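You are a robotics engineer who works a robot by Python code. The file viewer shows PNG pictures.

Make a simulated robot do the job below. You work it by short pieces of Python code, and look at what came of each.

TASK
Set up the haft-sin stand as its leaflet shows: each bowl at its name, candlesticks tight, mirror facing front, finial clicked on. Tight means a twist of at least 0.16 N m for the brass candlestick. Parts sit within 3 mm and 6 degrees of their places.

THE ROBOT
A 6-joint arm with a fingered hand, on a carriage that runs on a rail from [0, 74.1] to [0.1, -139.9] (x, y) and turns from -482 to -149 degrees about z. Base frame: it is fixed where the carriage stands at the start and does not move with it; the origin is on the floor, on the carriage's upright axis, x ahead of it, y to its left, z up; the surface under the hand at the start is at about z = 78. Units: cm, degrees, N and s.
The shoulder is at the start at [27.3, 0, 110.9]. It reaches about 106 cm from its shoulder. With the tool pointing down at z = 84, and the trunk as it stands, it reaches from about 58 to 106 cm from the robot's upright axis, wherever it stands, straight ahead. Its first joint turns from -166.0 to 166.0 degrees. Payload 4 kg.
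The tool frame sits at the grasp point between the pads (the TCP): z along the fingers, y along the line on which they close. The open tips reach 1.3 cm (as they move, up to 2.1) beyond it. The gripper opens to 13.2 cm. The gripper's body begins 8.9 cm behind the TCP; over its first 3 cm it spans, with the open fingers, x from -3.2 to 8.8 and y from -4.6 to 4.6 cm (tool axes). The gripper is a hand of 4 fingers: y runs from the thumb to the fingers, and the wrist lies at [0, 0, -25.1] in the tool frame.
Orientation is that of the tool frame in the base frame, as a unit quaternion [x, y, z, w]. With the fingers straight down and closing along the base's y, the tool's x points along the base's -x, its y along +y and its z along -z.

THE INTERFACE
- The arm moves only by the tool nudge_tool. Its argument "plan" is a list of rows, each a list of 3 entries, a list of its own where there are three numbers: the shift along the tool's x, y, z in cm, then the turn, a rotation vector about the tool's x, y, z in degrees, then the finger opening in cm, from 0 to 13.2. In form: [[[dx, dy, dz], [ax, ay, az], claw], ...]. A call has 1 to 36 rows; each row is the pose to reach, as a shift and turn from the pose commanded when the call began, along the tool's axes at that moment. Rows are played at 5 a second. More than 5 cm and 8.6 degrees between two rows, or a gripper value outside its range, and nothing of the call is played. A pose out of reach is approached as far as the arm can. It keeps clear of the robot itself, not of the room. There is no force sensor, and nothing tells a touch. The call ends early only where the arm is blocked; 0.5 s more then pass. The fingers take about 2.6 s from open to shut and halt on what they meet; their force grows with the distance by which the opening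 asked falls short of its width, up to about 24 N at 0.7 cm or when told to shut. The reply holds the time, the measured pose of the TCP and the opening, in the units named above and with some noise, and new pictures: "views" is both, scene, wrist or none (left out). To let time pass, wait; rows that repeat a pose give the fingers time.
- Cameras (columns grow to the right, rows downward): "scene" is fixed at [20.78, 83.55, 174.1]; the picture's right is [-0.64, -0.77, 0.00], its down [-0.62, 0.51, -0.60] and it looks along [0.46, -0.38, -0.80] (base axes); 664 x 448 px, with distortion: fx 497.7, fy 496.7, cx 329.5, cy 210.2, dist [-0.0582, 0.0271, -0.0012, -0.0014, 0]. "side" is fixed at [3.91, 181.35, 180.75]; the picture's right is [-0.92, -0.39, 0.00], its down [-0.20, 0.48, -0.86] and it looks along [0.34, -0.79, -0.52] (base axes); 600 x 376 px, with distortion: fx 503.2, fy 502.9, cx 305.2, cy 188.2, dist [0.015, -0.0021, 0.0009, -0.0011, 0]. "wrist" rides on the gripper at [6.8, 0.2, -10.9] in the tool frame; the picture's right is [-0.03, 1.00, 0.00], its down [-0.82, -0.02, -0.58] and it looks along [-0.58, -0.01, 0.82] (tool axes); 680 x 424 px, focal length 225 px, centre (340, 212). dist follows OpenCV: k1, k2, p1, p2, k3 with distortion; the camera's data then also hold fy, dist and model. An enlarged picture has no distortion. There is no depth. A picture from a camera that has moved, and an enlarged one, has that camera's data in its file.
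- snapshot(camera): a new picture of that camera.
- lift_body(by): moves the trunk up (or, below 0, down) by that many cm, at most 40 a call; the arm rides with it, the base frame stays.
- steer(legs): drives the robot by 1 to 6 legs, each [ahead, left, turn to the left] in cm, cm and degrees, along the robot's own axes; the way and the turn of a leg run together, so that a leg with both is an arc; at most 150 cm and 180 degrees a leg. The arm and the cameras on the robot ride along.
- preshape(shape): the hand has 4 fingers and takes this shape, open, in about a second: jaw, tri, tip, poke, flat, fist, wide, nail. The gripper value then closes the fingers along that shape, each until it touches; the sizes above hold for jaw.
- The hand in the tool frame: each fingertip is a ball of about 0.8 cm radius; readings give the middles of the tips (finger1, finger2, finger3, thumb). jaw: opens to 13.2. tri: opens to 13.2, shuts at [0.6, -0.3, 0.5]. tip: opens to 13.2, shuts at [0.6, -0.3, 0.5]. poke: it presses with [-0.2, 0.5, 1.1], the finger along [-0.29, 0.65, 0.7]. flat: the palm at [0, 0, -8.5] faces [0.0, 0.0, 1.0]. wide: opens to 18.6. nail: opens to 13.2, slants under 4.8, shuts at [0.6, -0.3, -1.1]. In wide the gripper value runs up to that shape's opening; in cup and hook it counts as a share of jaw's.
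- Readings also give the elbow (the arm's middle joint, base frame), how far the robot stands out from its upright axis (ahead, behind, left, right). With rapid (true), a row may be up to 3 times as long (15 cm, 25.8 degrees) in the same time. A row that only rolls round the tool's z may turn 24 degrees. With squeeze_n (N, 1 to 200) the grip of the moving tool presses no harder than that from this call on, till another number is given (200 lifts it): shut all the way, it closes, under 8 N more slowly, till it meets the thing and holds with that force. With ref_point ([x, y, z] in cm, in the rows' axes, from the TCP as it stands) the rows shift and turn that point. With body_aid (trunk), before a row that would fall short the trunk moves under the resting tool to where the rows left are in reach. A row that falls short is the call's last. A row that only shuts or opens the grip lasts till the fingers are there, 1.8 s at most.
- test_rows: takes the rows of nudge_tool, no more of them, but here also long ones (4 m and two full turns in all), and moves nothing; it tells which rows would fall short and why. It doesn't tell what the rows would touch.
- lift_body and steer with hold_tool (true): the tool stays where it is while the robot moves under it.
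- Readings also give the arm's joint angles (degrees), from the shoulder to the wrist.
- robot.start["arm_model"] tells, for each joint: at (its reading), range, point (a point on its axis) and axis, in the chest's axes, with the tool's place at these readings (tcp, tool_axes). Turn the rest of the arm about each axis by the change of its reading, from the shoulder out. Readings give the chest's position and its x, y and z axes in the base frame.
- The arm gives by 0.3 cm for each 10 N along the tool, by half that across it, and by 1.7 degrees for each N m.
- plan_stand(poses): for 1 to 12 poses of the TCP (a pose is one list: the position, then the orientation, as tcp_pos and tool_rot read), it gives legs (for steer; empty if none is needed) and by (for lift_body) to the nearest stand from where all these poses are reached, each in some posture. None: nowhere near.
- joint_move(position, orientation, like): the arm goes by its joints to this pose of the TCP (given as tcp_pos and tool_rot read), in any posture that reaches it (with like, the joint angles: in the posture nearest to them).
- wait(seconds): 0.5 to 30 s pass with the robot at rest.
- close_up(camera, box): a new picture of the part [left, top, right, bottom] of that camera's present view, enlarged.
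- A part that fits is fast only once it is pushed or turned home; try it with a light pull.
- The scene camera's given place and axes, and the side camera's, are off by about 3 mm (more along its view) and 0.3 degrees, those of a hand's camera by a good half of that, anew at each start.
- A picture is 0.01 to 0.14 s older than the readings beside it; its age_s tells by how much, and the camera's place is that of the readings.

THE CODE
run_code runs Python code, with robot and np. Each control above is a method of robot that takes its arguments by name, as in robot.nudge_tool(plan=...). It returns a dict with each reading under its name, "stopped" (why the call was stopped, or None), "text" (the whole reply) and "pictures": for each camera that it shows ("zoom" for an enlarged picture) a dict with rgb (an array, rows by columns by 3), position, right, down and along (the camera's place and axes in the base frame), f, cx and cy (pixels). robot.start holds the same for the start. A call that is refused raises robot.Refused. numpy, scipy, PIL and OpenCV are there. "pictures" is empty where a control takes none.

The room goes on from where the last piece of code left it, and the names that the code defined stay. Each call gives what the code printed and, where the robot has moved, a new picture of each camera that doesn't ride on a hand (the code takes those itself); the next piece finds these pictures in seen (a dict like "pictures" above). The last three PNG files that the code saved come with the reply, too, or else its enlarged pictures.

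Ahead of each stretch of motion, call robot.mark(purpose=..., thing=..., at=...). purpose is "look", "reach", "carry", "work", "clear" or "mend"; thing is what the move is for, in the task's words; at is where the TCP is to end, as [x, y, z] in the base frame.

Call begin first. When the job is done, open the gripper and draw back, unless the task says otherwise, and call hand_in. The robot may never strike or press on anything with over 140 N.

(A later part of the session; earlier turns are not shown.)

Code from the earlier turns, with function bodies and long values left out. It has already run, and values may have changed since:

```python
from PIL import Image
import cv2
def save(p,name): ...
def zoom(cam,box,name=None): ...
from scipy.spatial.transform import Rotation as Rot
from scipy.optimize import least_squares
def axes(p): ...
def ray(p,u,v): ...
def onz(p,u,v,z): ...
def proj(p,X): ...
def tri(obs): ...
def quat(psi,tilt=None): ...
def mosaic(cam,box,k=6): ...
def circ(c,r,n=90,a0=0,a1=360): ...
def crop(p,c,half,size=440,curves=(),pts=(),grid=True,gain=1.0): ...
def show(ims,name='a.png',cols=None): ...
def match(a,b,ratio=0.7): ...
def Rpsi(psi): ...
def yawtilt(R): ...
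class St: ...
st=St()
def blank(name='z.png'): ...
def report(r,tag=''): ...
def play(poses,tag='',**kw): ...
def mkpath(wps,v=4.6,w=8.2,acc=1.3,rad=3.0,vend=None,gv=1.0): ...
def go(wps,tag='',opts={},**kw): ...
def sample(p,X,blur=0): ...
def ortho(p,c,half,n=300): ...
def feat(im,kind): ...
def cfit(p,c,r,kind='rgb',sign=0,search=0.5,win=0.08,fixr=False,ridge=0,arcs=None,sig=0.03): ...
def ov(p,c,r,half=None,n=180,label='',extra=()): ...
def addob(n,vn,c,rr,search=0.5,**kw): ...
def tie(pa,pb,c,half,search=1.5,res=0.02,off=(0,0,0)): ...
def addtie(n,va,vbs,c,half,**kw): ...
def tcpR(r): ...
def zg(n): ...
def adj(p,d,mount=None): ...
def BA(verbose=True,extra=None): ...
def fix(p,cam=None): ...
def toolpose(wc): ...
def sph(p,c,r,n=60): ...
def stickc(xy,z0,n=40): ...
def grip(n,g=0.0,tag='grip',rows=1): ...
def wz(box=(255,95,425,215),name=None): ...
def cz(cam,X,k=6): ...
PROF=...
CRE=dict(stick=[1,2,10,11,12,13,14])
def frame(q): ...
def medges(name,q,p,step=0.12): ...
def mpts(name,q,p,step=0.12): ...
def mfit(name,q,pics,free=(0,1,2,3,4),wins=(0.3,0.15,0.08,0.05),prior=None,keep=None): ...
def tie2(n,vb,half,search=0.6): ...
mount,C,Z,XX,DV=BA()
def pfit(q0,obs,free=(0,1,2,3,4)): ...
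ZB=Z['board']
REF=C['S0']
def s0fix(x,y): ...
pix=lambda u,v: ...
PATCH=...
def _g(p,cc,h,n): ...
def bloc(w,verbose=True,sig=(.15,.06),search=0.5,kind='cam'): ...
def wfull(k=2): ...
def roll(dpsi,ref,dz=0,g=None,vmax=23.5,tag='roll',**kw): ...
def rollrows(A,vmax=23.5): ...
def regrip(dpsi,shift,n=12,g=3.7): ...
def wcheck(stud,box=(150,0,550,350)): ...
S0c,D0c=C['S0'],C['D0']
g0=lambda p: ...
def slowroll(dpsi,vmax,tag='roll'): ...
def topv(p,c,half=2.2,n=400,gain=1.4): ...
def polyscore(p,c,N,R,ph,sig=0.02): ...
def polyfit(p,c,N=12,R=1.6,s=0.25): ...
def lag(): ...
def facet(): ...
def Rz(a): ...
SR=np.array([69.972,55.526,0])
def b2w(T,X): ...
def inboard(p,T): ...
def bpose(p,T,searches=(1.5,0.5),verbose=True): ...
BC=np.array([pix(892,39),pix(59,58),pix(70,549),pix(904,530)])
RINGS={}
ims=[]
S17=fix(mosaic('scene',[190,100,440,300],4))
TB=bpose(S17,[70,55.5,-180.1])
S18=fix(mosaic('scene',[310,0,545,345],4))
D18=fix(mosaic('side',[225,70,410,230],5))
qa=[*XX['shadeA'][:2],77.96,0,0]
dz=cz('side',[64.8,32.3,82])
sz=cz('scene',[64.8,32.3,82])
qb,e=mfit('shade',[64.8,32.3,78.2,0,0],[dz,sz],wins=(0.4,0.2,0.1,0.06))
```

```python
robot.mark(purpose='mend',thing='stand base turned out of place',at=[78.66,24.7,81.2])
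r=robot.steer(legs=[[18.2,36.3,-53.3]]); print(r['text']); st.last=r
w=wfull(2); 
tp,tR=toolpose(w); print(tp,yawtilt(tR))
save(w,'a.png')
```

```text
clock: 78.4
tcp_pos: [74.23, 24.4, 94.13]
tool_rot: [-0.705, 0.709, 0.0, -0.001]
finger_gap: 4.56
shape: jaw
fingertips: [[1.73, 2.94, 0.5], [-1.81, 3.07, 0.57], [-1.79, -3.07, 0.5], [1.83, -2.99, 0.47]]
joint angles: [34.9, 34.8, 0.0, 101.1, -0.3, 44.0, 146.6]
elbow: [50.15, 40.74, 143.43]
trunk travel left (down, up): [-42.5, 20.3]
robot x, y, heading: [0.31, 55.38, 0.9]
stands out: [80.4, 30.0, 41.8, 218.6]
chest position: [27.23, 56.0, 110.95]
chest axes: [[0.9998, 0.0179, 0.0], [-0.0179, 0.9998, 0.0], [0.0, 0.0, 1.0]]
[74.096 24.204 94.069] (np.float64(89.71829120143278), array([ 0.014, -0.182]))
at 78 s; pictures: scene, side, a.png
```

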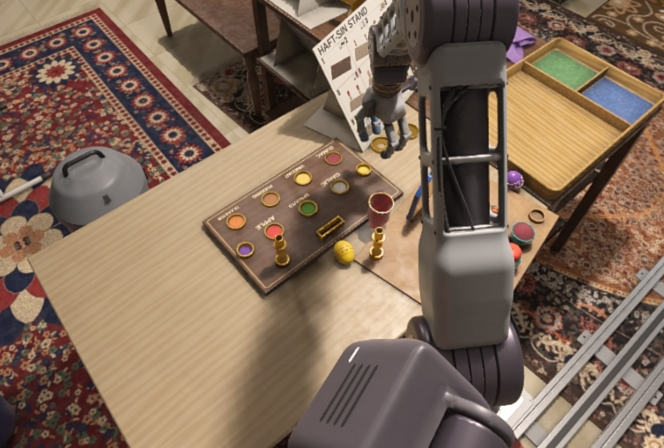

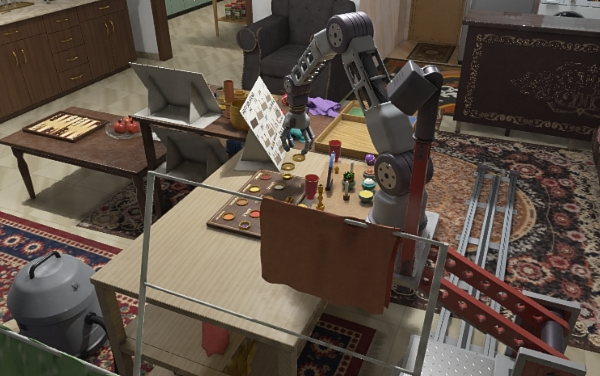

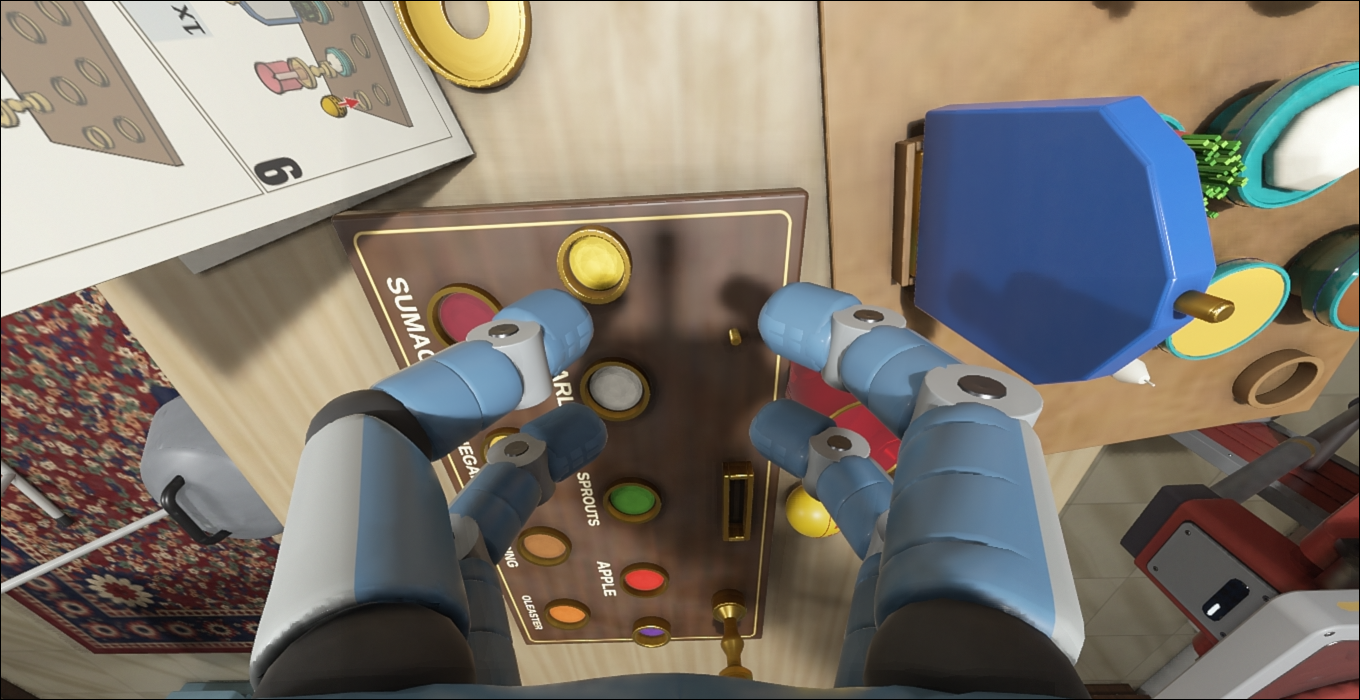

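```python
def outboard(p,T):
    q=dict(p); R=Rz(T[2]); q['position']=b2w(T,p['position'])
    for k in('right','down','along'): q[k]=R.apply(p[k])
    return q
def wloc(w,**kw): return outboard(bloc(inboard(w,TB),**kw),TB)
RINGS['yellow']=np.array([61.78,86.88,80.85])
b=wloc(w,sig=(.3,.15)); tp,tR=toolpose(b); print(tp,yawtilt(tR))
ring=b2w(TB,RINGS['yellow']); print(ring)
st.p=tp.copy(); st.psi=yawtilt(Rot.from_quat(st.last['tool_rot']))[0]-360; st.R=Rpsi(st.psi); print(st.psi)
r=go([(ring[0],ring[1],86.5,-269,4.6),(ring[0],ring[1],81.2,-269,4.6,1.6)],'to ring')
w=wfull(2); b=wloc(w,sig=(.3,.15)); tp,tR=toolpose(b); print(tp,yawtilt(tR),'ring in tool',tR.inv().apply(ring-tp))
show([crop(b,(680,380),(400,300),640)],'a.png')
```

```text
bloc n 36 d [ 0.002 -0.076  0.041  0.022 -0.046  0.033] sd [0.058 0.024 0.037] rms 0.004
[74.081 24.276 94.106] (np.float64(89.7513472108505), array([-0.032, -0.204]))
[78.65  24.541 80.85 ]
-270.32416196140827
to ring t 80.1 tcp [78.79 24.62 81.25] err [0.14  0.079 0.05 ] dpsi -0.03 tilt [ 0.08 -0.24] gap 4.58 j7 148.2 
bloc n 14 d [ 0.048  0.004  0.02  -0.054  0.096  0.102] sd [0.049 0.016 0.019] rms 0.005
[78.688 24.582 81.269] (np.float64(91.02488628538165), array([ 0.041, -0.349])) ring in tool [0.038 0.039 0.419]
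at 80 s; pictures: scene, side, a.png
```

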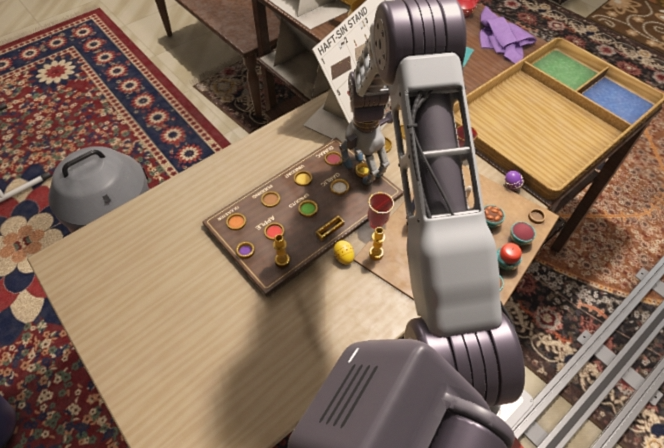

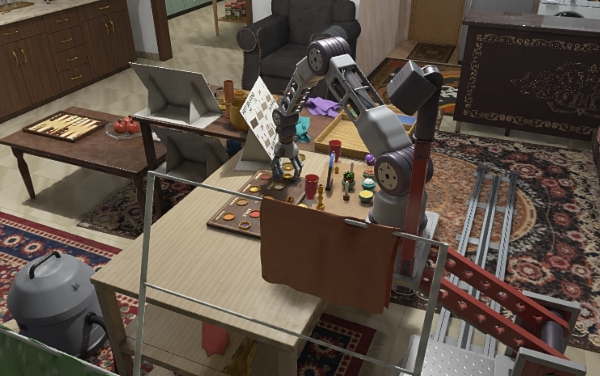

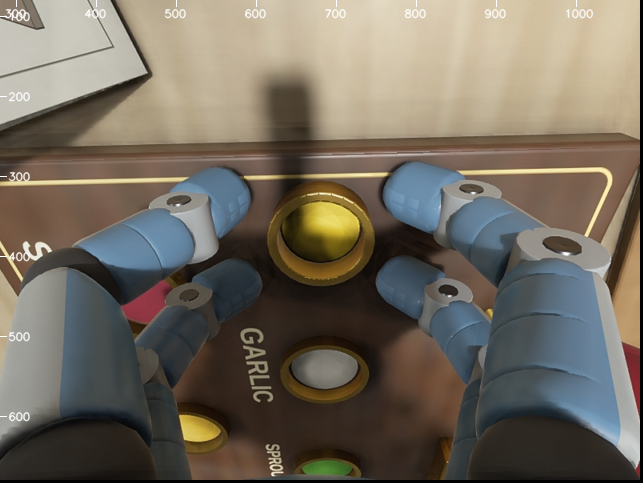

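```python
r=play([(st.p+[-0.03,-0.03,-0.14],st.psi,4.3)],'settle')
r=grip(16)
def swing(c,dth,shift=(0,0),vmax=2.0,tag='swing'):
    c=np.array([c[0],c[1],st.p[2]]); L=np.radians(abs(dth))*np.linalg.norm(st.p-c)+np.linalg.norm(shift); n=2
    while True:
        v=np.minimum(np.minimum(np.arange(1,n+1),np.arange(n,0,-1))/4.0,1); v=v/v.sum()
        if v.max()*L<=vmax and v.max()*abs(dth)<8: break
        n+=1
    return play([(c+Rz(dth*t).apply(st.p-c)+t*np.array([*shift,0]),st.psi+dth*t,st.g) for t in np.cumsum(v)],tag)
r=swing(TB[:2],20,vmax=1.5); print(r['fingertips'])
def board_now(guess,box=[190,100,440,330]):
    s=fix(mosaic('scene',box,3)); best=None
    # coarse search on the ring colours
    pts=np.array([RINGS[k]*[1,1,0]+[0,0,ZB+0.1] for k in RINGS]+[c for c,h in PATCH]); ref=sample(REF,pts[None]).astype(float)[0]; ref/=ref.sum(1,keepdims=True)
    g=np.mgrid[-8:8.1:0.5,-8:8.1:0.5].reshape(2,-1).T
    for dth in np.arange(-24,24.1,1):
        X=b2w([guess[0],guess[1],guess[2]+dth],pts[:9]); A=sample(s,X[None]+np.c_[g,0*g[:,0]][:,None]).astype(float)+1; A/=A.sum(2,keepdims=True)
        e=np.minimum(np.linalg.norm(A-ref[:9],axis=2),0.12).sum(1)
        for k in np.where(e<e.min()+0.02)[0]: best=(best or [])+[(e[k],guess[0]+g[k,0],guess[1]+g[k,1],guess[2]+dth)]
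    B=np.array(best); B=B[B[:,0]<B[:,0].min()+0.04]; T0=B[:,1:].mean(0)
    return bpose(s,T0),s
TB,s=board_now([TB[0],TB[1],TB[2]+20]); w=wfull(1)
show([crop(s,(375,345),(375,345),560),w['rgb']],'a.png')
```

```text
settle t 81.0 tcp [78.65 24.62 81.16] err [0.03  0.109 0.1  ] dpsi 0.13 tilt [ 0.   -0.49] gap 4.14 j7 148.1 
grip t 83.0 tcp [78.64 24.59 81.12] err [0.02  0.079 0.06 ] dpsi 0.13 tilt [ 0.   -0.49] gap 1.74 j7 148.2 
[[1.75, 1.66, 0.36], [-1.84, 1.55, 0.37], [-1.79, -1.51, 0.38], [1.88, -1.41, 0.35]]
swing t 85.7 tcp [88.86 29.21 81.15] err [ 0.008 -0.008  0.09 ] dpsi -0.06 tilt [-0.3  -0.63] gap 1.6 j7 136.4 
[[1.78, 1.93, 0.54], [-1.76, 1.68, 0.41], [-1.81, -1.22, 0.43], [1.99, -1.09, 0.41]]
board [  71.71   56.51 -163.4 ] n 61 med 0.011
at 86 s; pictures: scene, side, a.png
```

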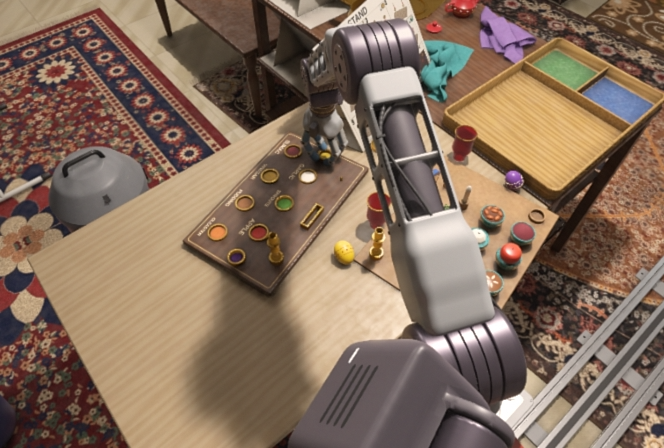

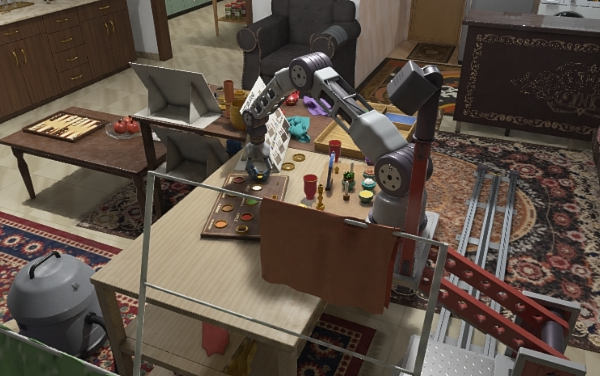

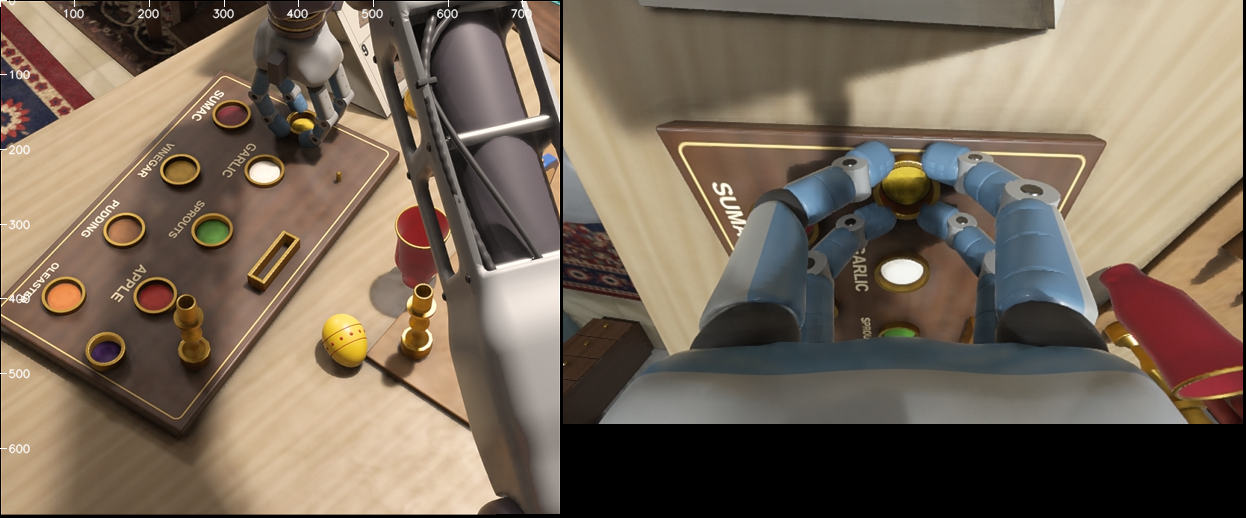

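```python
s=cz('scene',[90,24,91],5); d=cz('side',[90,24,91],5)
tp,tR=tcpR(st.last); box=np.array([[x,y,z] for x in(5.5,8.8) for y in(-1.5,1.5) for z in(-8.9,-12.5)]); bw=tp+tR.apply(box)
edge=np.linspace([84.7,19.1,77.96],[98.82,23.79,104.39],30)
show([crop(s,(332,224),(332,224),600,curves=[edge],pts=bw),crop(d,(300,188),(300,188),600,curves=[edge],pts=bw)],'a.png')
```

```text
at 86 s; pictures: a.png
```

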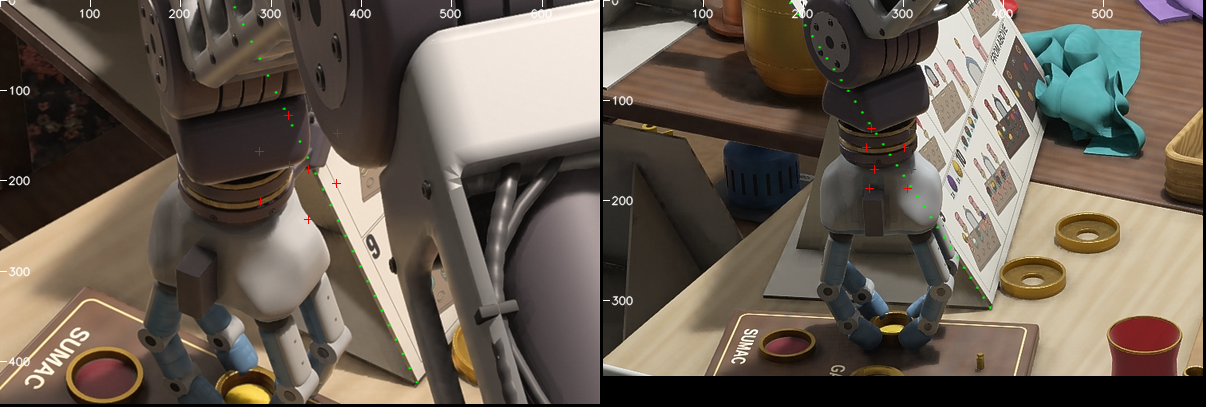

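```python
def swing2(c,dth,shiftf,vmax=2.4,tag='swing'):
    c=np.array([c[0],c[1],st.p[2]]); t=np.linspace(0,1,400); 
    X=np.array([c+Rz(dth*a).apply(st.p-c)+np.array([*shiftf(u),0]) for u in t for a in [shiftf.th(u)]]); A=np.array([shiftf.th(u) for u in t])*dth
    s=np.r_[0,np.cumsum(np.linalg.norm(np.diff(X,axis=0),axis=1))]; n=2
    while True:
        v=np.minimum(np.minimum(np.arange(1,n+1),np.arange(n,0,-1))/4.0,1); v=v/v.sum()*s[-1]
        if v.max()<=vmax: break
        n+=1
    ss=np.cumsum(v); return play([(np.array([np.interp(a,s,X[:,k]) for k in range(3)]),st.psi+np.interp(a,s,A),st.g) for a in ss],tag)
sm=lambda x:np.clip(x,0,1)**2*(3-2*np.clip(x,0,1))
f=lambda u:(-3.5*sm((u-0.2)/0.8),3.0*sm(u/0.2)); f.th=lambda u:np.clip((u-0.1)/0.9,0,1)
r=swing2(TB[:2],75,f); print(r['fingertips'])
TB,s=board_now([TB[0]-3,TB[1]+3,TB[2]+73],[170,100,440,330]); w=wfull(1)
show([crop(s,(405,345),(405,345),560),w['rgb']],'a.png')
```

```text
swing t 90.5 tcp [99.51 68.75 81.3 ] err [ 0.498 -0.258  0.24 ] dpsi -0.73 tilt [ 0.49 -0.78] gap 1.51 j7 95.7 
[[1.83, 2.27, 0.61], [-1.84, 1.31, 0.33], [-1.82, -0.63, 0.1], [2.22, -1.07, 0.46]]
board [  67.47   66.99 -102.39] n 22 med 0.007
at 91 s; pictures: scene, side, a.png
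```

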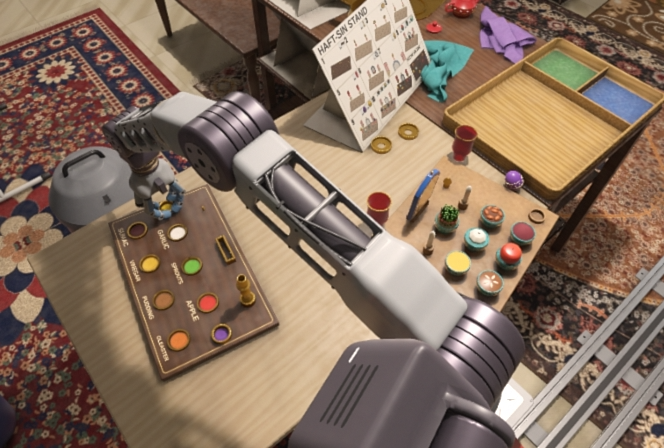

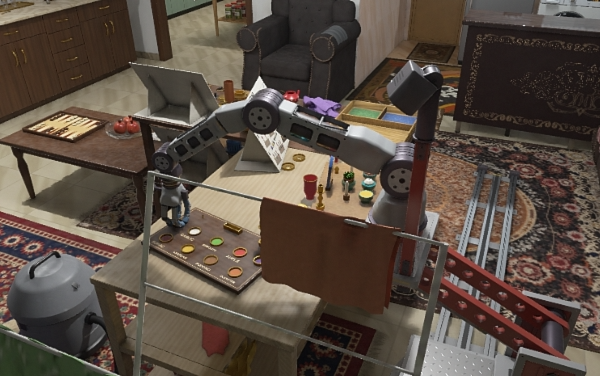

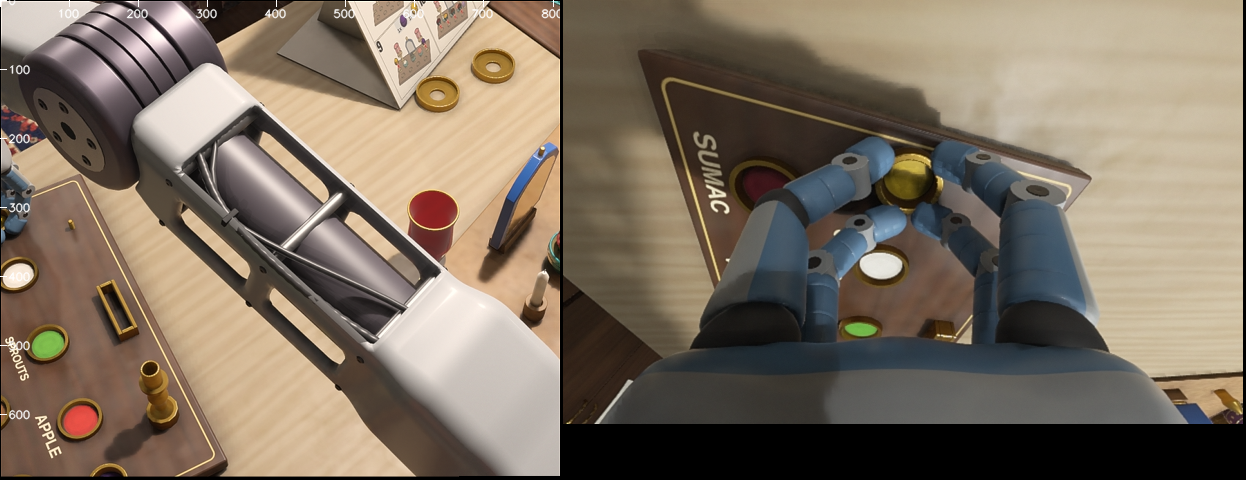

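```python
GREF=BC.mean(0); TGT=np.array([70.0,56.3,0.0])
def stage(T,handle,dth,a0,a1,e=25.,n=20):
    """board path when led by a ring: G slides sideways e per radian, and lengthwise by a(t)"""
    u=(RINGS[handle]-GREF)[:2]; u/=np.linalg.norm(u); G=b2w(T,GREF)[:2]; th=T[2]; out=[np.array(T,float)]
    for i in range(n):
        t=(i+.5)/n; uu=Rz(th+dth/n/2).apply([*u,0])[:2]; G=G+uu*(a0+(a1-a0)*t)/n+np.array([-uu[1],uu[0]])*e*np.radians(dth/n); th+=dth/n
        out.append(np.r_[G-Rz(th).apply(GREF-SR)[:2],th])
    return np.array(out)
OUT=np.vstack([np.linspace(BC[i],BC[(i+1)%4],12) for i in range(4)])
def viol(Ts,handle):
    v=[]
    for T in Ts:
        X=b2w(T,OUT); H=b2w(T,RINGS[handle]); rr=np.hypot(H[0]-27.2,H[1]-56)
        v+=[np.maximum(0,X[:,0]-110).max(),np.maximum(0,42-X[:,0]).max(),np.maximum(0,X[:,1]-101).max(),np.maximum(0,4.3-np.hypot(X[:,0]-63.5,X[:,1]-44)).max(),np.maximum(0,np.where(X[:,0]<68,44.5,30)-X[:,1]).max(),max(0,rr-76),max(0,33-rr)]
    return np.array(v)
def both(x): A=stage(TB,'yellow',x[0],x[1],x[2]); return A,stage(A[-1],'purple',-A[-1][2],x[3],x[4])
def cost(x):
    A,B=both(x); return np.r_[3*(B[-1][:2]-TGT[:2]),viol(A,'yellow'),viol(B,'purple'),0.02*x[1:]]
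best=min([least_squares(cost,[h,-15,-15,10,10]) for h in(40,60,80)],key=lambda s:s.cost); print(best.x,best.cost)
A,B=both(best.x); print(A[::4].round(1),B[::4].round(1),viol(A,'yellow').reshape(-1,7).max(0),viol(B,'purple').reshape(-1,7).max(0))
im=np.full((560,420,3),255,np.uint8); tp_=lambda X:np.int32(np.c_[(110-np.atleast_2d(X)[:,1])*5,(115-np.atleast_2d(X)[:,0])*5])
im=np.full((400,480,3),255,np.uint8); cv2.polylines(im,[tp_([[42,-3],[109,-3],[109,100],[42,100]])],True,(0,0,0))
for Ts,col,h in[(A,(200,150,0),'yellow'),(B,(150,0,200),'purple')]:
    for T in Ts[::5]: cv2.polylines(im,[tp_(b2w(T,BC))],True,col)
    cv2.polylines(im,[tp_([b2w(T,RINGS[h]) for T in Ts])],False,col,3)
cv2.circle(im,tuple(int(a) for a in tp_([63.5,44])[0]),14,(255,0,0)); cv2.polylines(im,[tp_([[61.3,42.9],[30.5,36.3],[38.6,-2.5],[69.7,4.4]])],True,(0,120,0)); Image.fromarray(im).save('a.png')
```

```text
[ 68.754  25.909 -65.324  34.255  -6.466] 1295.1153472600927
[[  67.5   67.  -102.4]
 [  73.5   69.   -88.6]
 [  75.2   72.   -74.9]
 [  72.8   74.1  -61.1]
 [  66.8   73.6  -47.4]
 [  58.7   69.1  -33.6]] [[ 58.7  69.1 -33.6]
 [ 60.6  62.5 -26.9]
 [ 63.8  57.8 -20.2]
 [ 67.9  55.  -13.5]
 [ 72.4  54.4  -6.7]
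 [ 77.   55.9   0. ]] [ 0.     5.078 11.657  0.     0.     6.648  0.   ] [0.    5.078 8.446 0.427 0.    0.    7.881]
at 91 s; pictures: a.png
```

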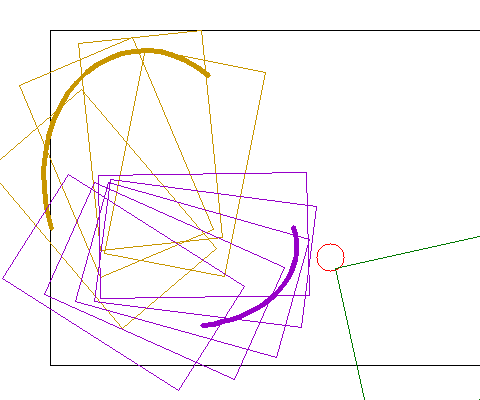

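```python
def three(x):
    A=stage(TB,'yellow',x[0],x[1],x[1],n=10); B=stage(A[-1],'purple',x[2],x[3],x[4],n=10); return A,B,stage(B[-1],'yellow',-B[-1][2],x[5],x[6],n=10)
def cost(x):
    A,B,Cc=three(x); return np.r_[3*(Cc[-1][:2]-TGT[:2]),viol(A,'yellow'),viol(B,'purple'),viol(Cc,'yellow'),0.03*x[[1,3,4,5,6]],0.005*x[0]]
res=sorted([least_squares(cost,[h,0,k,0,0,0,0]) for h in(0,20,35) for k in (30,45)],key=lambda s:s.cost); best=res[0]; print(best.x,best.cost)
A,B,Cc=three(best.x); print(A[::5].round(1),B[::5].round(1),Cc[::5].round(1),[viol(T,h).reshape(-1,7).max(0) for T,h in[(A,'yellow'),(B,'purple'),(Cc,'yellow')]])
def plot(L):
    im=np.full((400,480,3),255,np.uint8); cv2.polylines(im,[tp_([[42,-3],[109,-3],[109,100],[42,100]])],True,(0,0,0))
    for Ts,col,h in L:
        for T in Ts[::5]: cv2.polylines(im,[tp_(b2w(T,BC))],True,col)
        cv2.polylines(im,[tp_([b2w(T,RINGS[h]) for T in Ts])],False,col,3)
    cv2.circle(im,tuple(int(a) for a in tp_([63.5,44])[0]),14,(255,0,0)); cv2.polylines(im,[tp_([[61.3,42.9],[30.5,36.3],[38.6,-2.5],[69.7,4.4]])],True,(0,120,0)); Image.fromarray(im).save('a.png')
plot([(A,(200,150,0),'yellow'),(B,(150,0,200),'purple'),(Cc,(0,100,255),'yellow')])
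```

```text
[ 5.072 -0.721 36.655  0.941  3.2   -5.185 -4.067] 0.025157146220153435
[[  67.5   67.  -102.4]
 [  67.7   67.5  -99.8]
 [  67.8   68.   -97.3]] [[ 67.8  68.  -97.3]
 [ 71.   55.8 -79. ]
 [ 77.4  45.1 -60.7]] [[ 77.4  45.1 -60.7]
 [ 75.1  51.6 -30.3]
 [ 70.   56.3   0. ]] [array([0., 0., 0., 0., 0., 0., 0.]), array([0.  , 0.  , 0.  , 0.01, 0.  , 0.  , 0.  ]), array([0., 0., 0., 0., 0., 0., 0.])]
at 91 s; pictures: a.png
```

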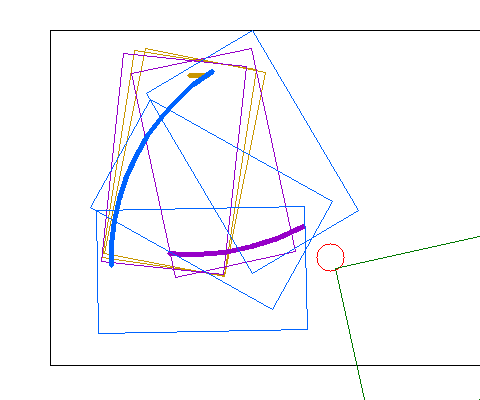

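```python
def viol(Ts,handle):
    v=[]
    for T in Ts:
        X=b2w(T,OUT); H=b2w(T,RINGS[handle]); rr=np.hypot(H[0]-27.2,H[1]-56)
        v+=[np.maximum(0,X[:,0]-110).max(),np.maximum(0,42-X[:,0]).max(),np.maximum(0,X[:,1]-103).max(),np.maximum(0,(7.5 if T[2]<-25 else 4.3)-np.hypot(X[:,0]-63.5,X[:,1]-44)).max(),np.maximum(0,np.where(X[:,0]<68,44.5,30)-X[:,1]).max(),max(0,rr-76),max(0,33-rr)]
    return np.array(v)
res=sorted([least_squares(cost,[h,0,k,0,0,0,0]) for h in(5,20) for k in (35,)],key=lambda s:s.cost); best=res[0]; print(best.x,best.cost)
A,B,Cc=three(best.x); print(A[::5].round(1),B[::5].round(1),Cc[::5].round(1))
def follow(Ts,handle,vmax=2.2,tag='lead',lead=0):
    H=np.array([b2w(T,RINGS[handle]) for T in Ts]); X=st.p+(H-H[0]); Aa=Ts[:,2]-Ts[0,2]+lead*sm(np.linspace(0,1,len(Ts))*3)
    s=np.r_[0,np.cumsum(np.linalg.norm(np.diff(X,axis=0),axis=1))]; n=2
    while True:
        v=np.minimum(np.minimum(np.arange(1,n+1),np.arange(n,0,-1))/4.0,1); v=v/v.sum()*s[-1]; ss=np.cumsum(v)
        if v.max()<=vmax and np.abs(np.diff(np.r_[0,np.interp(ss,s,Aa)])).max()<7: break
        n+=1
    return play([(np.array([np.interp(a,s,X[:,k]) for k in range(3)]),st.psi+np.interp(a,s,Aa),st.g) for a in ss],tag)
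plot([(A,(200,150,0),'yellow'),(B,(150,0,200),'purple'),(Cc,(0,100,255),'yellow')])
if best.x[0]>4 and best.cost<1:
    r=follow(A,'yellow',vmax=1.8); print(r['fingertips'])
    TB,s=board_now(A[-1],[90,150,320,420])
```

```text
[ 12.463  -1.946  33.592   1.201   2.596  -6.291 -10.196] 0.07212413377649557
[[  67.5   67.  -102.4]
 [  67.8   68.3  -96.2]
 [  68.    69.6  -89.9]] [[ 68.   69.6 -89.9]
 [ 72.2  58.8 -73.1]
 [ 78.9  49.5 -56.3]] [[ 78.9  49.5 -56.3]
 [ 75.6  54.5 -28.2]
 [ 70.   56.3  -0. ]]
lead t 92.8 tcp [98.88 78.16 81.19] err [ 0.337 -0.377  0.13 ] dpsi -0.63 tilt [ 0.33 -0.64] gap 1.54 j7 90.1 
[[1.83, 2.27, 0.61], [-1.68, 1.4, 0.28], [-1.83, -0.37, 0.06], [2.22, -1.07, 0.46]]
board [ 68.39  68.07 -87.29] n 55 med 0.012
at 93 s; pictures: scene, side, a.png
```

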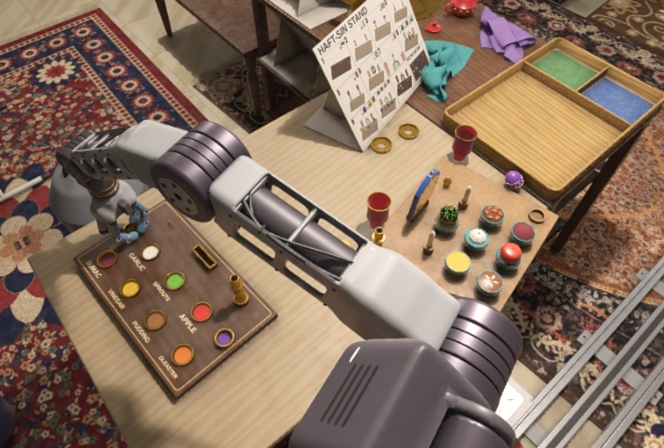

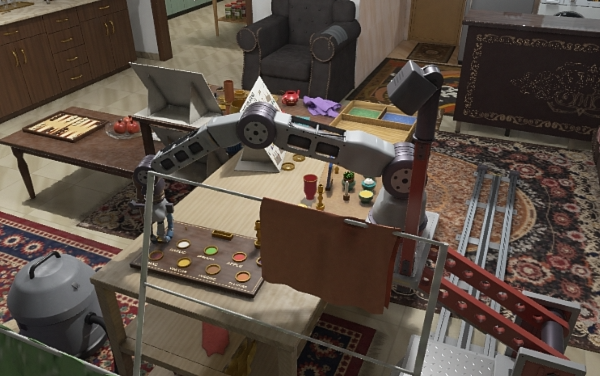

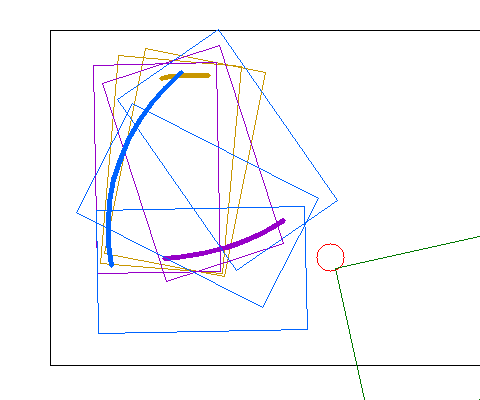

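```python
robot.mark(purpose='mend',thing='stand base turned out of place',at=[63.4,75.4,81.1])
r=play([(st.p,st.psi,4.8)],'open')
ring=b2w(TB,RINGS['purple']); ps=TB[2]+65; print(ring,ps)
r=go([(None,None,86,None,4.8),(90,77.5,92,st.psi+35,4.6),(ring[0],ring[1],92,ps,4.6),(ring[0],ring[1],86,ps,4.6)],'to purple',rad=[2,4,3])
w=wfull(2); TB,s=board_now(TB,[90,150,320,420]); b=wloc(w,sig=(.3,.15)); tp,tR=toolpose(b); ring=b2w(TB,RINGS['purple']); print(tp,yawtilt(tR),'ring in tool',tR.inv().apply(ring-tp))
show([crop(b,(680,350),(680,350),800)],'a.png')
```

```text
open t 94.8 tcp [98.71 78.74 81.23] err [0.167 0.203 0.17 ] dpsi -0.05 tilt [ 0.28 -0.3 ] gap 5.47 j7 89.4 
[63.41  75.399 80.85 ] -22.287910816983086
to purple t 99.7 tcp [63.44 75.37 85.81] err [ 0.03  -0.029 -0.19 ] dpsi 0.03 tilt [-0.2  -0.43] gap 4.75 j7 -38.5 
board [ 68.39  68.08 -87.24] n 47 med 0.013
bloc n 15 d [-0.082  0.002  0.09   0.005  0.002  0.04 ] sd [0.048 0.038 0.039] rms 0.003
[63.358 75.457 85.858] (np.float64(-22.27522046483745), array([-0.194, -0.38 ])) ring in tool [-0.065 -0.001  5.008]
at 100 s; pictures: scene, side, a.png
```

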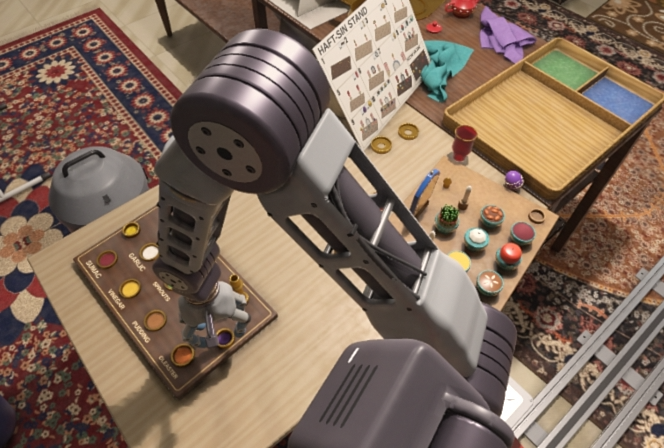

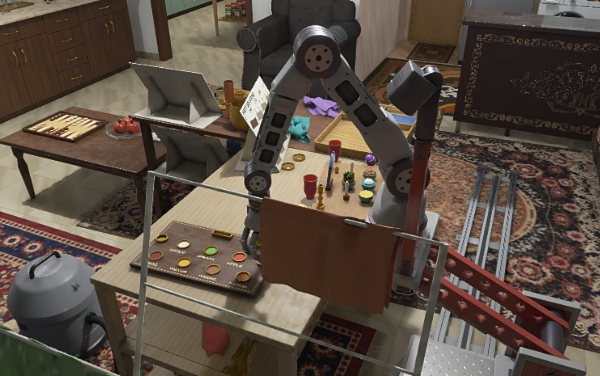

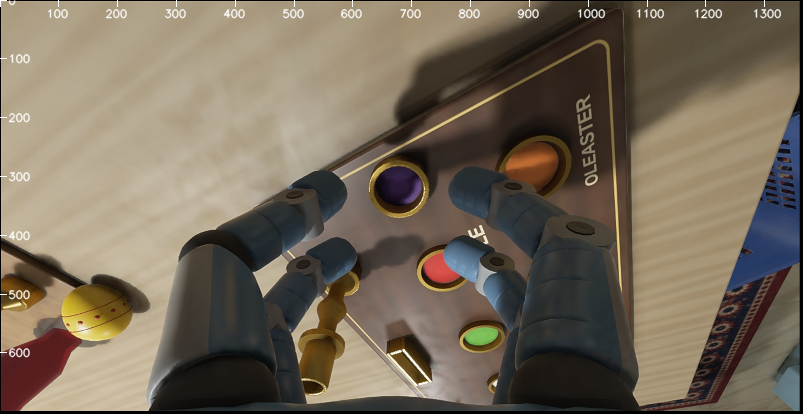

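```python
def untilt(tx,ty,dpsi=0):
    z=np.array([np.radians(tx),np.radians(ty),-1.]); z/=np.linalg.norm(z); ax=np.cross([0,0,-1.],z); st.R=Rot.from_rotvec(ax)*Rz(dpsi)*st.R
untilt(-0.12,-0.42); st.p=tp.copy()
r=go([(ring[0],ring[1],81.12,None,4.4,1.5)],'down')
r=grip(16)
def two(x,e=22.):
    B=stage(TB,'purple',x[0],x[1],x[1],e=e,n=10); return B,stage(B[-1],'yellow',-B[-1][2],x[2],x[2],e=e,n=10)
def cost(x):
    B,Cc=two(x); return np.r_[3*(Cc[-1][:2]-TGT[:2]),viol(B,'purple'),viol(Cc,'yellow'),0.03*x[1:]]
best=least_squares(cost,[33,0,-5]); print(best.x,best.cost); B,Cc=two(best.x); print(B[::5].round(1),Cc[::5].round(1))
r=follow(B[:8],'purple',vmax=2.0,lead=8); print(r['fingertips'],B[7])
TB,s=board_now(B[7],[90,150,360,420]); show([crop(s,(405,405),(405,405),500)],'a.png')
```

```text
down t 100.9 tcp [63.7  75.57 81.28] err [0.299 0.172 0.16 ] dpsi -0.20 tilt [0.27 0.18] gap 4.4 j7 -39.1 
grip t 101.8 tcp [63.59 75.4  81.12] err [0.189 0.002 0.   ] dpsi -0.20 tilt [0.13 0.09] gap 2.82 j7 -39.1 
[[1.81, 2.25, 0.42], [-1.74, 2.12, 0.53], [-1.81, -2.34, 0.47], [1.74, -2.03, 0.54]]
[29.817  1.918 -9.759] 0.04464435970472085
[[ 68.4  68.1 -87.2]
 [ 71.9  59.3 -72.3]
 [ 77.5  51.8 -57.4]] [[ 77.5  51.8 -57.4]
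 [ 74.3  55.  -28.7]
 [ 70.   56.3   0. ]]
lead t 104.6 tcp [66.64 61.37 81.12] err [0.025 0.179 0.   ] dpsi -0.05 tilt [-0.14  0.45] gap 1.95 j7 -91.4 
[[1.78, 4.47, 0.5], [-1.83, 0.8, 0.27], [-1.88, -0.2, 0.31], [1.84, -0.14, -0.12]] [ 73.88   56.126 -66.365]
board [ 73.04  58.63 -69.05] n 55 med 0.012
at 106 s; pictures: scene, side, a.png
```

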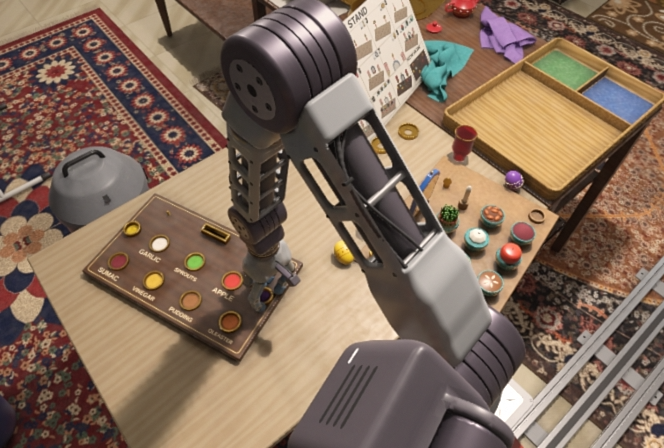

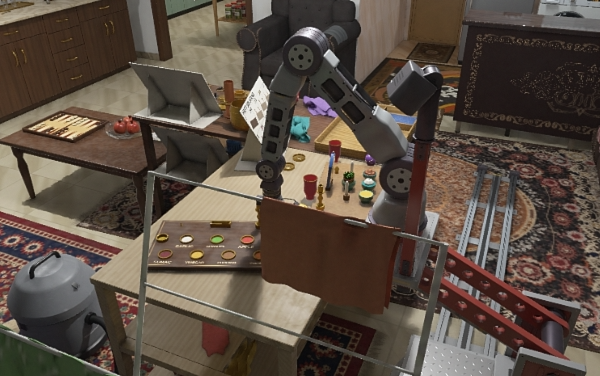

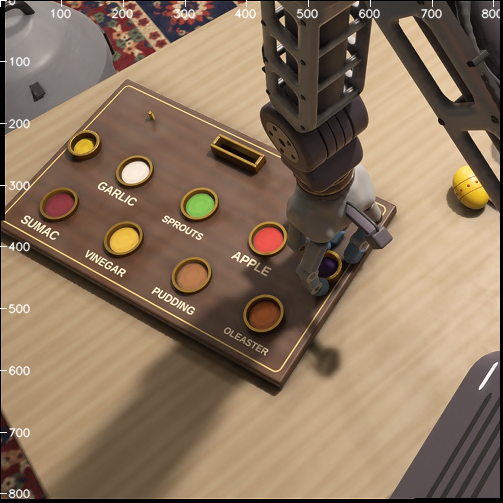

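```python
w=wfull(2); tp,tR=toolpose(w); ring=b2w(TB,RINGS['purple']); print('ring in tool',tR.inv().apply(ring-tp),'stick in tool',tR.inv().apply(np.r_[TB[:2],81]-tp))
show([crop(w,(680,400),(400,300),640,gain=1.3)],'a.png')
best=least_squares(cost,[12,0,-5]); print(best.x,best.cost); B,Cc=two(best.x); print(B[::5].round(1),Cc[::5].round(1))
```

```text
ring in tool [0.167 2.776 0.317] stick in tool [-6.194 -3.385  0.131]
[12.696  1.557 -9.664] 0.04325992186541045
[[ 73.   58.6 -69.1]
 [ 75.1  55.2 -62.7]
 [ 77.4  52.  -56.4]] [[ 77.4  52.  -56.4]
 [ 74.3  55.1 -28.2]
 [ 70.   56.3   0. ]]
at 109 s; pictures: a.png
```

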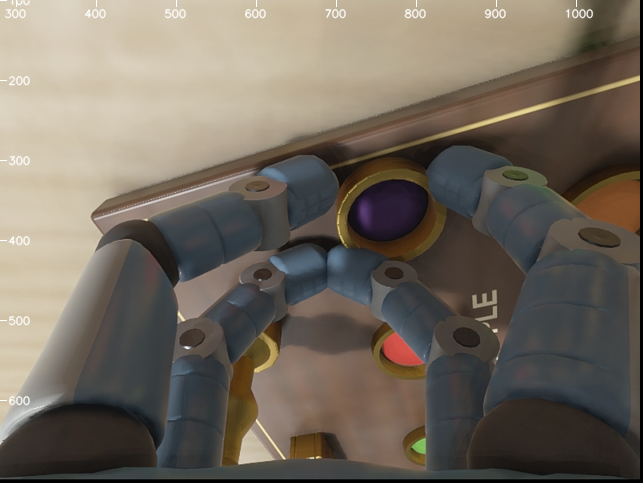

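```python
r=play([(st.p+[0,0,0.0],st.psi,7.0)],'open',squeeze_n=200)
TB,s=board_now(TB,[150,190,360,400]); ring=b2w(TB,RINGS['purple']); w=wfull(2); b=wloc(w,sig=(.3,.15)); tp,tR=toolpose(b); print(tp,yawtilt(tR),'ring in tool',tR.inv().apply(ring-tp),'stick',tR.inv().apply(np.r_[TB[:2],81]-tp))
show([crop(b,(680,400),(400,300),560,gain=1.3)],'a.png')
```

```text
open t 113.0 tcp [66.83 61.29 81.25] err [0.215 0.099 0.13 ] dpsi -0.16 tilt [0.1  0.24] gap 6.61 j7 -89.9 
board [ 73.04  58.63 -69.07] n 34 med 0.006
bloc n 15 d [-0.039  0.044  0.034 -0.026  0.019  0.006] sd [0.058 0.023 0.034] rms 0.004
[66.625 61.349 81.204] (np.float64(6.455774469413548), array([-0.009,  0.163])) ring in tool [0.299 2.737 0.362] stick [-6.067 -3.419  0.196]
at 113 s; pictures: scene, side, a.png
```

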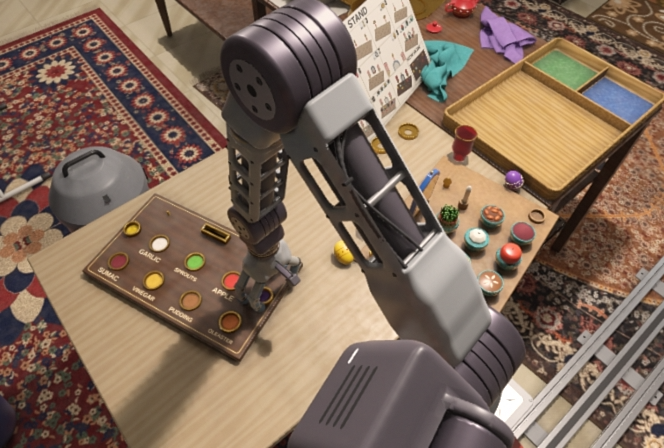

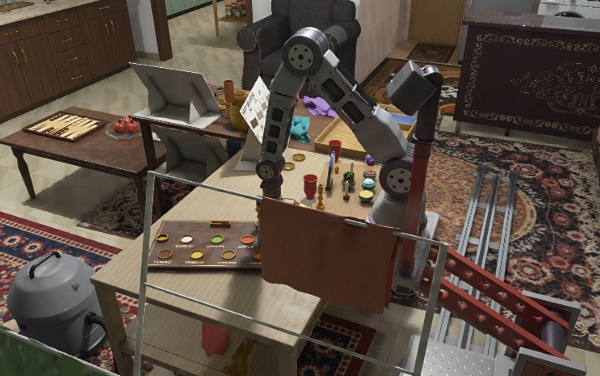

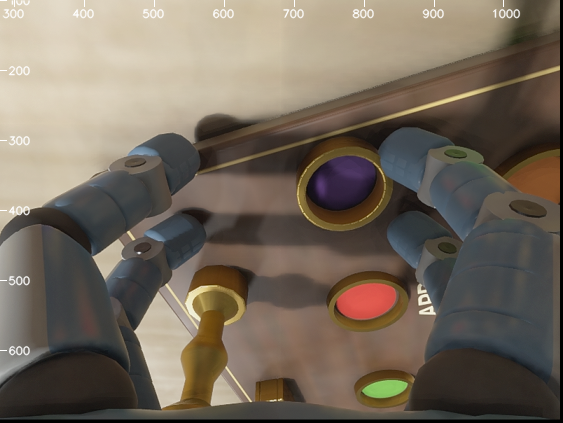

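```python
d_=ring-tp
r=go([(st.p[0]+d_[0],st.p[1]+d_[1],st.p[2]-0.08,None,4.2,1.0)],'centre',gv=0.6)
r=grip(200,2.0)
best=least_squares(cost,[12,0,-5]); B,Cc=two(best.x); print(best.x,B[-1])
r=follow(B,'purple',vmax=1.6,lead=4); print(r['fingertips'])
TB,s=board_now(B[-1],[150,150,380,400]); w=wfull(1); show([crop(s,(345,375),(345,375),424),w['rgb']],'a.png')
```

```text
centre t 115.2 tcp [66.12 63.87 81.3 ] err [ 0.11  -0.008  0.26 ] dpsi -0.05 tilt [-0.01  0.11] gap 4.4 j7 -85.9 
grip t 115.9 tcp [66.26 63.7  81.23] err [ 0.25  -0.178  0.19 ] dpsi -0.05 tilt [ 0.01 -0.23] gap 2.63 j7 -84.4 
[[1.8, 1.97, 0.51], [-1.76, 2.01, 0.49], [-1.77, -2.12, 0.65], [1.75, -2.34, 0.58]]
[12.707  1.555 -9.665] [ 77.447  51.978 -56.365]
lead t 118.3 tcp [69.4  55.82 81.  ] err [-0.003  0.274 -0.04 ] dpsi -0.11 tilt [-0.14  0.67] gap 2.43 j7 -116.1 
[[1.82, 1.87, 0.4], [-1.78, 1.56, 0.42], [-1.8, -1.12, 0.22], [1.9, -1.49, 0.34]]
board [ 77.3   52.44 -55.37] n 40 med 0.008
at 118 s; pictures: scene, side, a.png
```

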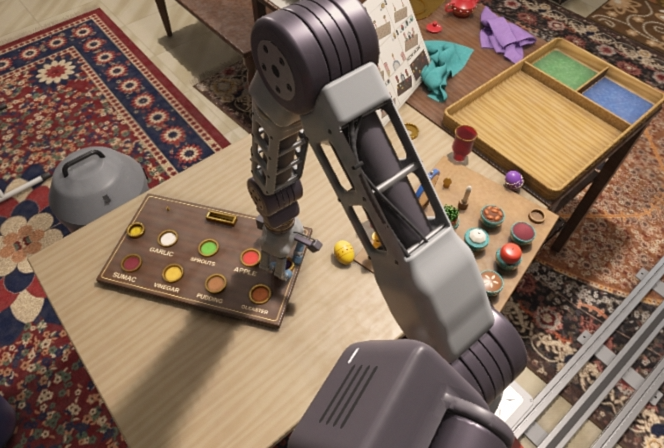

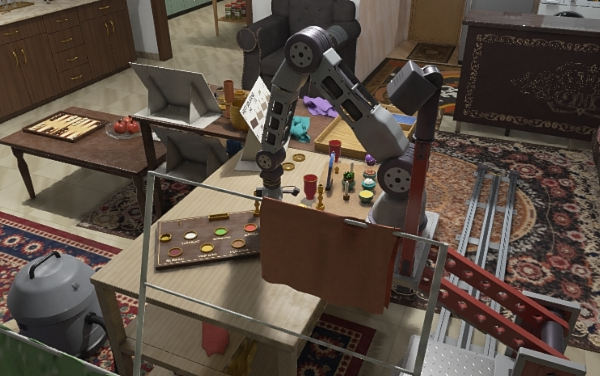

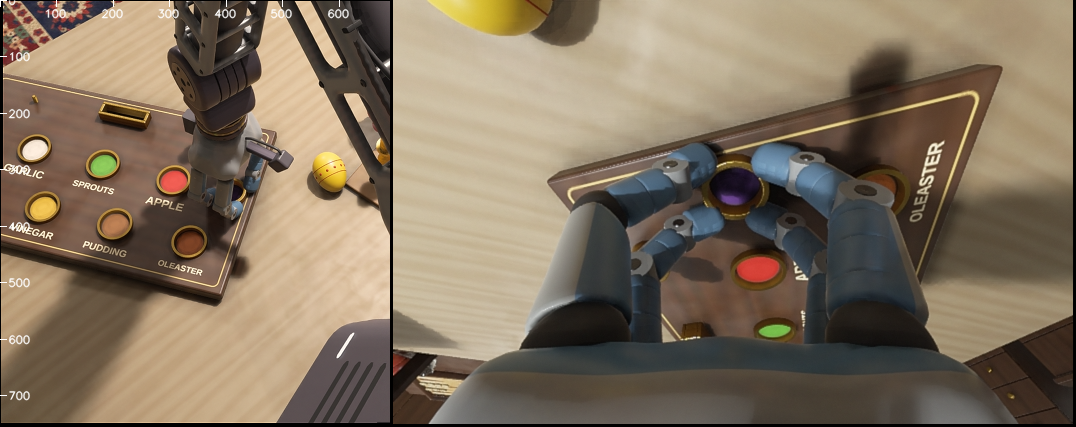

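```python
ring=b2w(TB,RINGS['yellow']); ps=TB[2]+88; print(ring,ps)
robot.mark(purpose='mend',thing='stand base turned out of place',at=[61.8,87.7,81.1])
r=play([(st.p,st.psi,5.0)],'open')
r=go([(None,None,91.5,None,5.0),(ring[0],ring[1],91.5,ps,4.8),(ring[0],ring[1],84,ps,4.6)],'to yellow',rad=[3,4])
TB,s=board_now(TB,[90,150,360,400]); w=wfull(2); b=wloc(w,sig=(.3,.15)); tp,tR=toolpose(b); ring=b2w(TB,RINGS['yellow']); print(tp,yawtilt(tR),'ring in tool',tR.inv().apply(ring-tp))
show([crop(b,(680,300),(500,300),560,pts=[ring])],'a.png')
```

```text
[98.449 77.002 80.85 ] 32.629960899902585
open t 120.0 tcp [69.63 55.68 81.15] err [0.227 0.134 0.11 ] dpsi -0.11 tilt [0.02 0.47] gap 5.5 j7 -115.4 
to yellow t 123.5 tcp [98.81 77.23 84.04] err [0.361 0.228 0.04 ] dpsi 0.00 tilt [0.01 0.36] gap 4.59 j7 -106.5 
board [ 77.3   52.44 -55.37] n 50 med 0.011
bloc n 14 d [-0.038  0.075 -0.032  0.055  0.122  0.064] sd [0.042 0.041 0.015] rms 0.005
[98.541 77.019 84.051] (np.float64(32.59323714336882), array([-0.031,  0.426])) ring in tool [0.101 0.014 3.2  ]
at 124 s; pictures: scene, side, a.png
```

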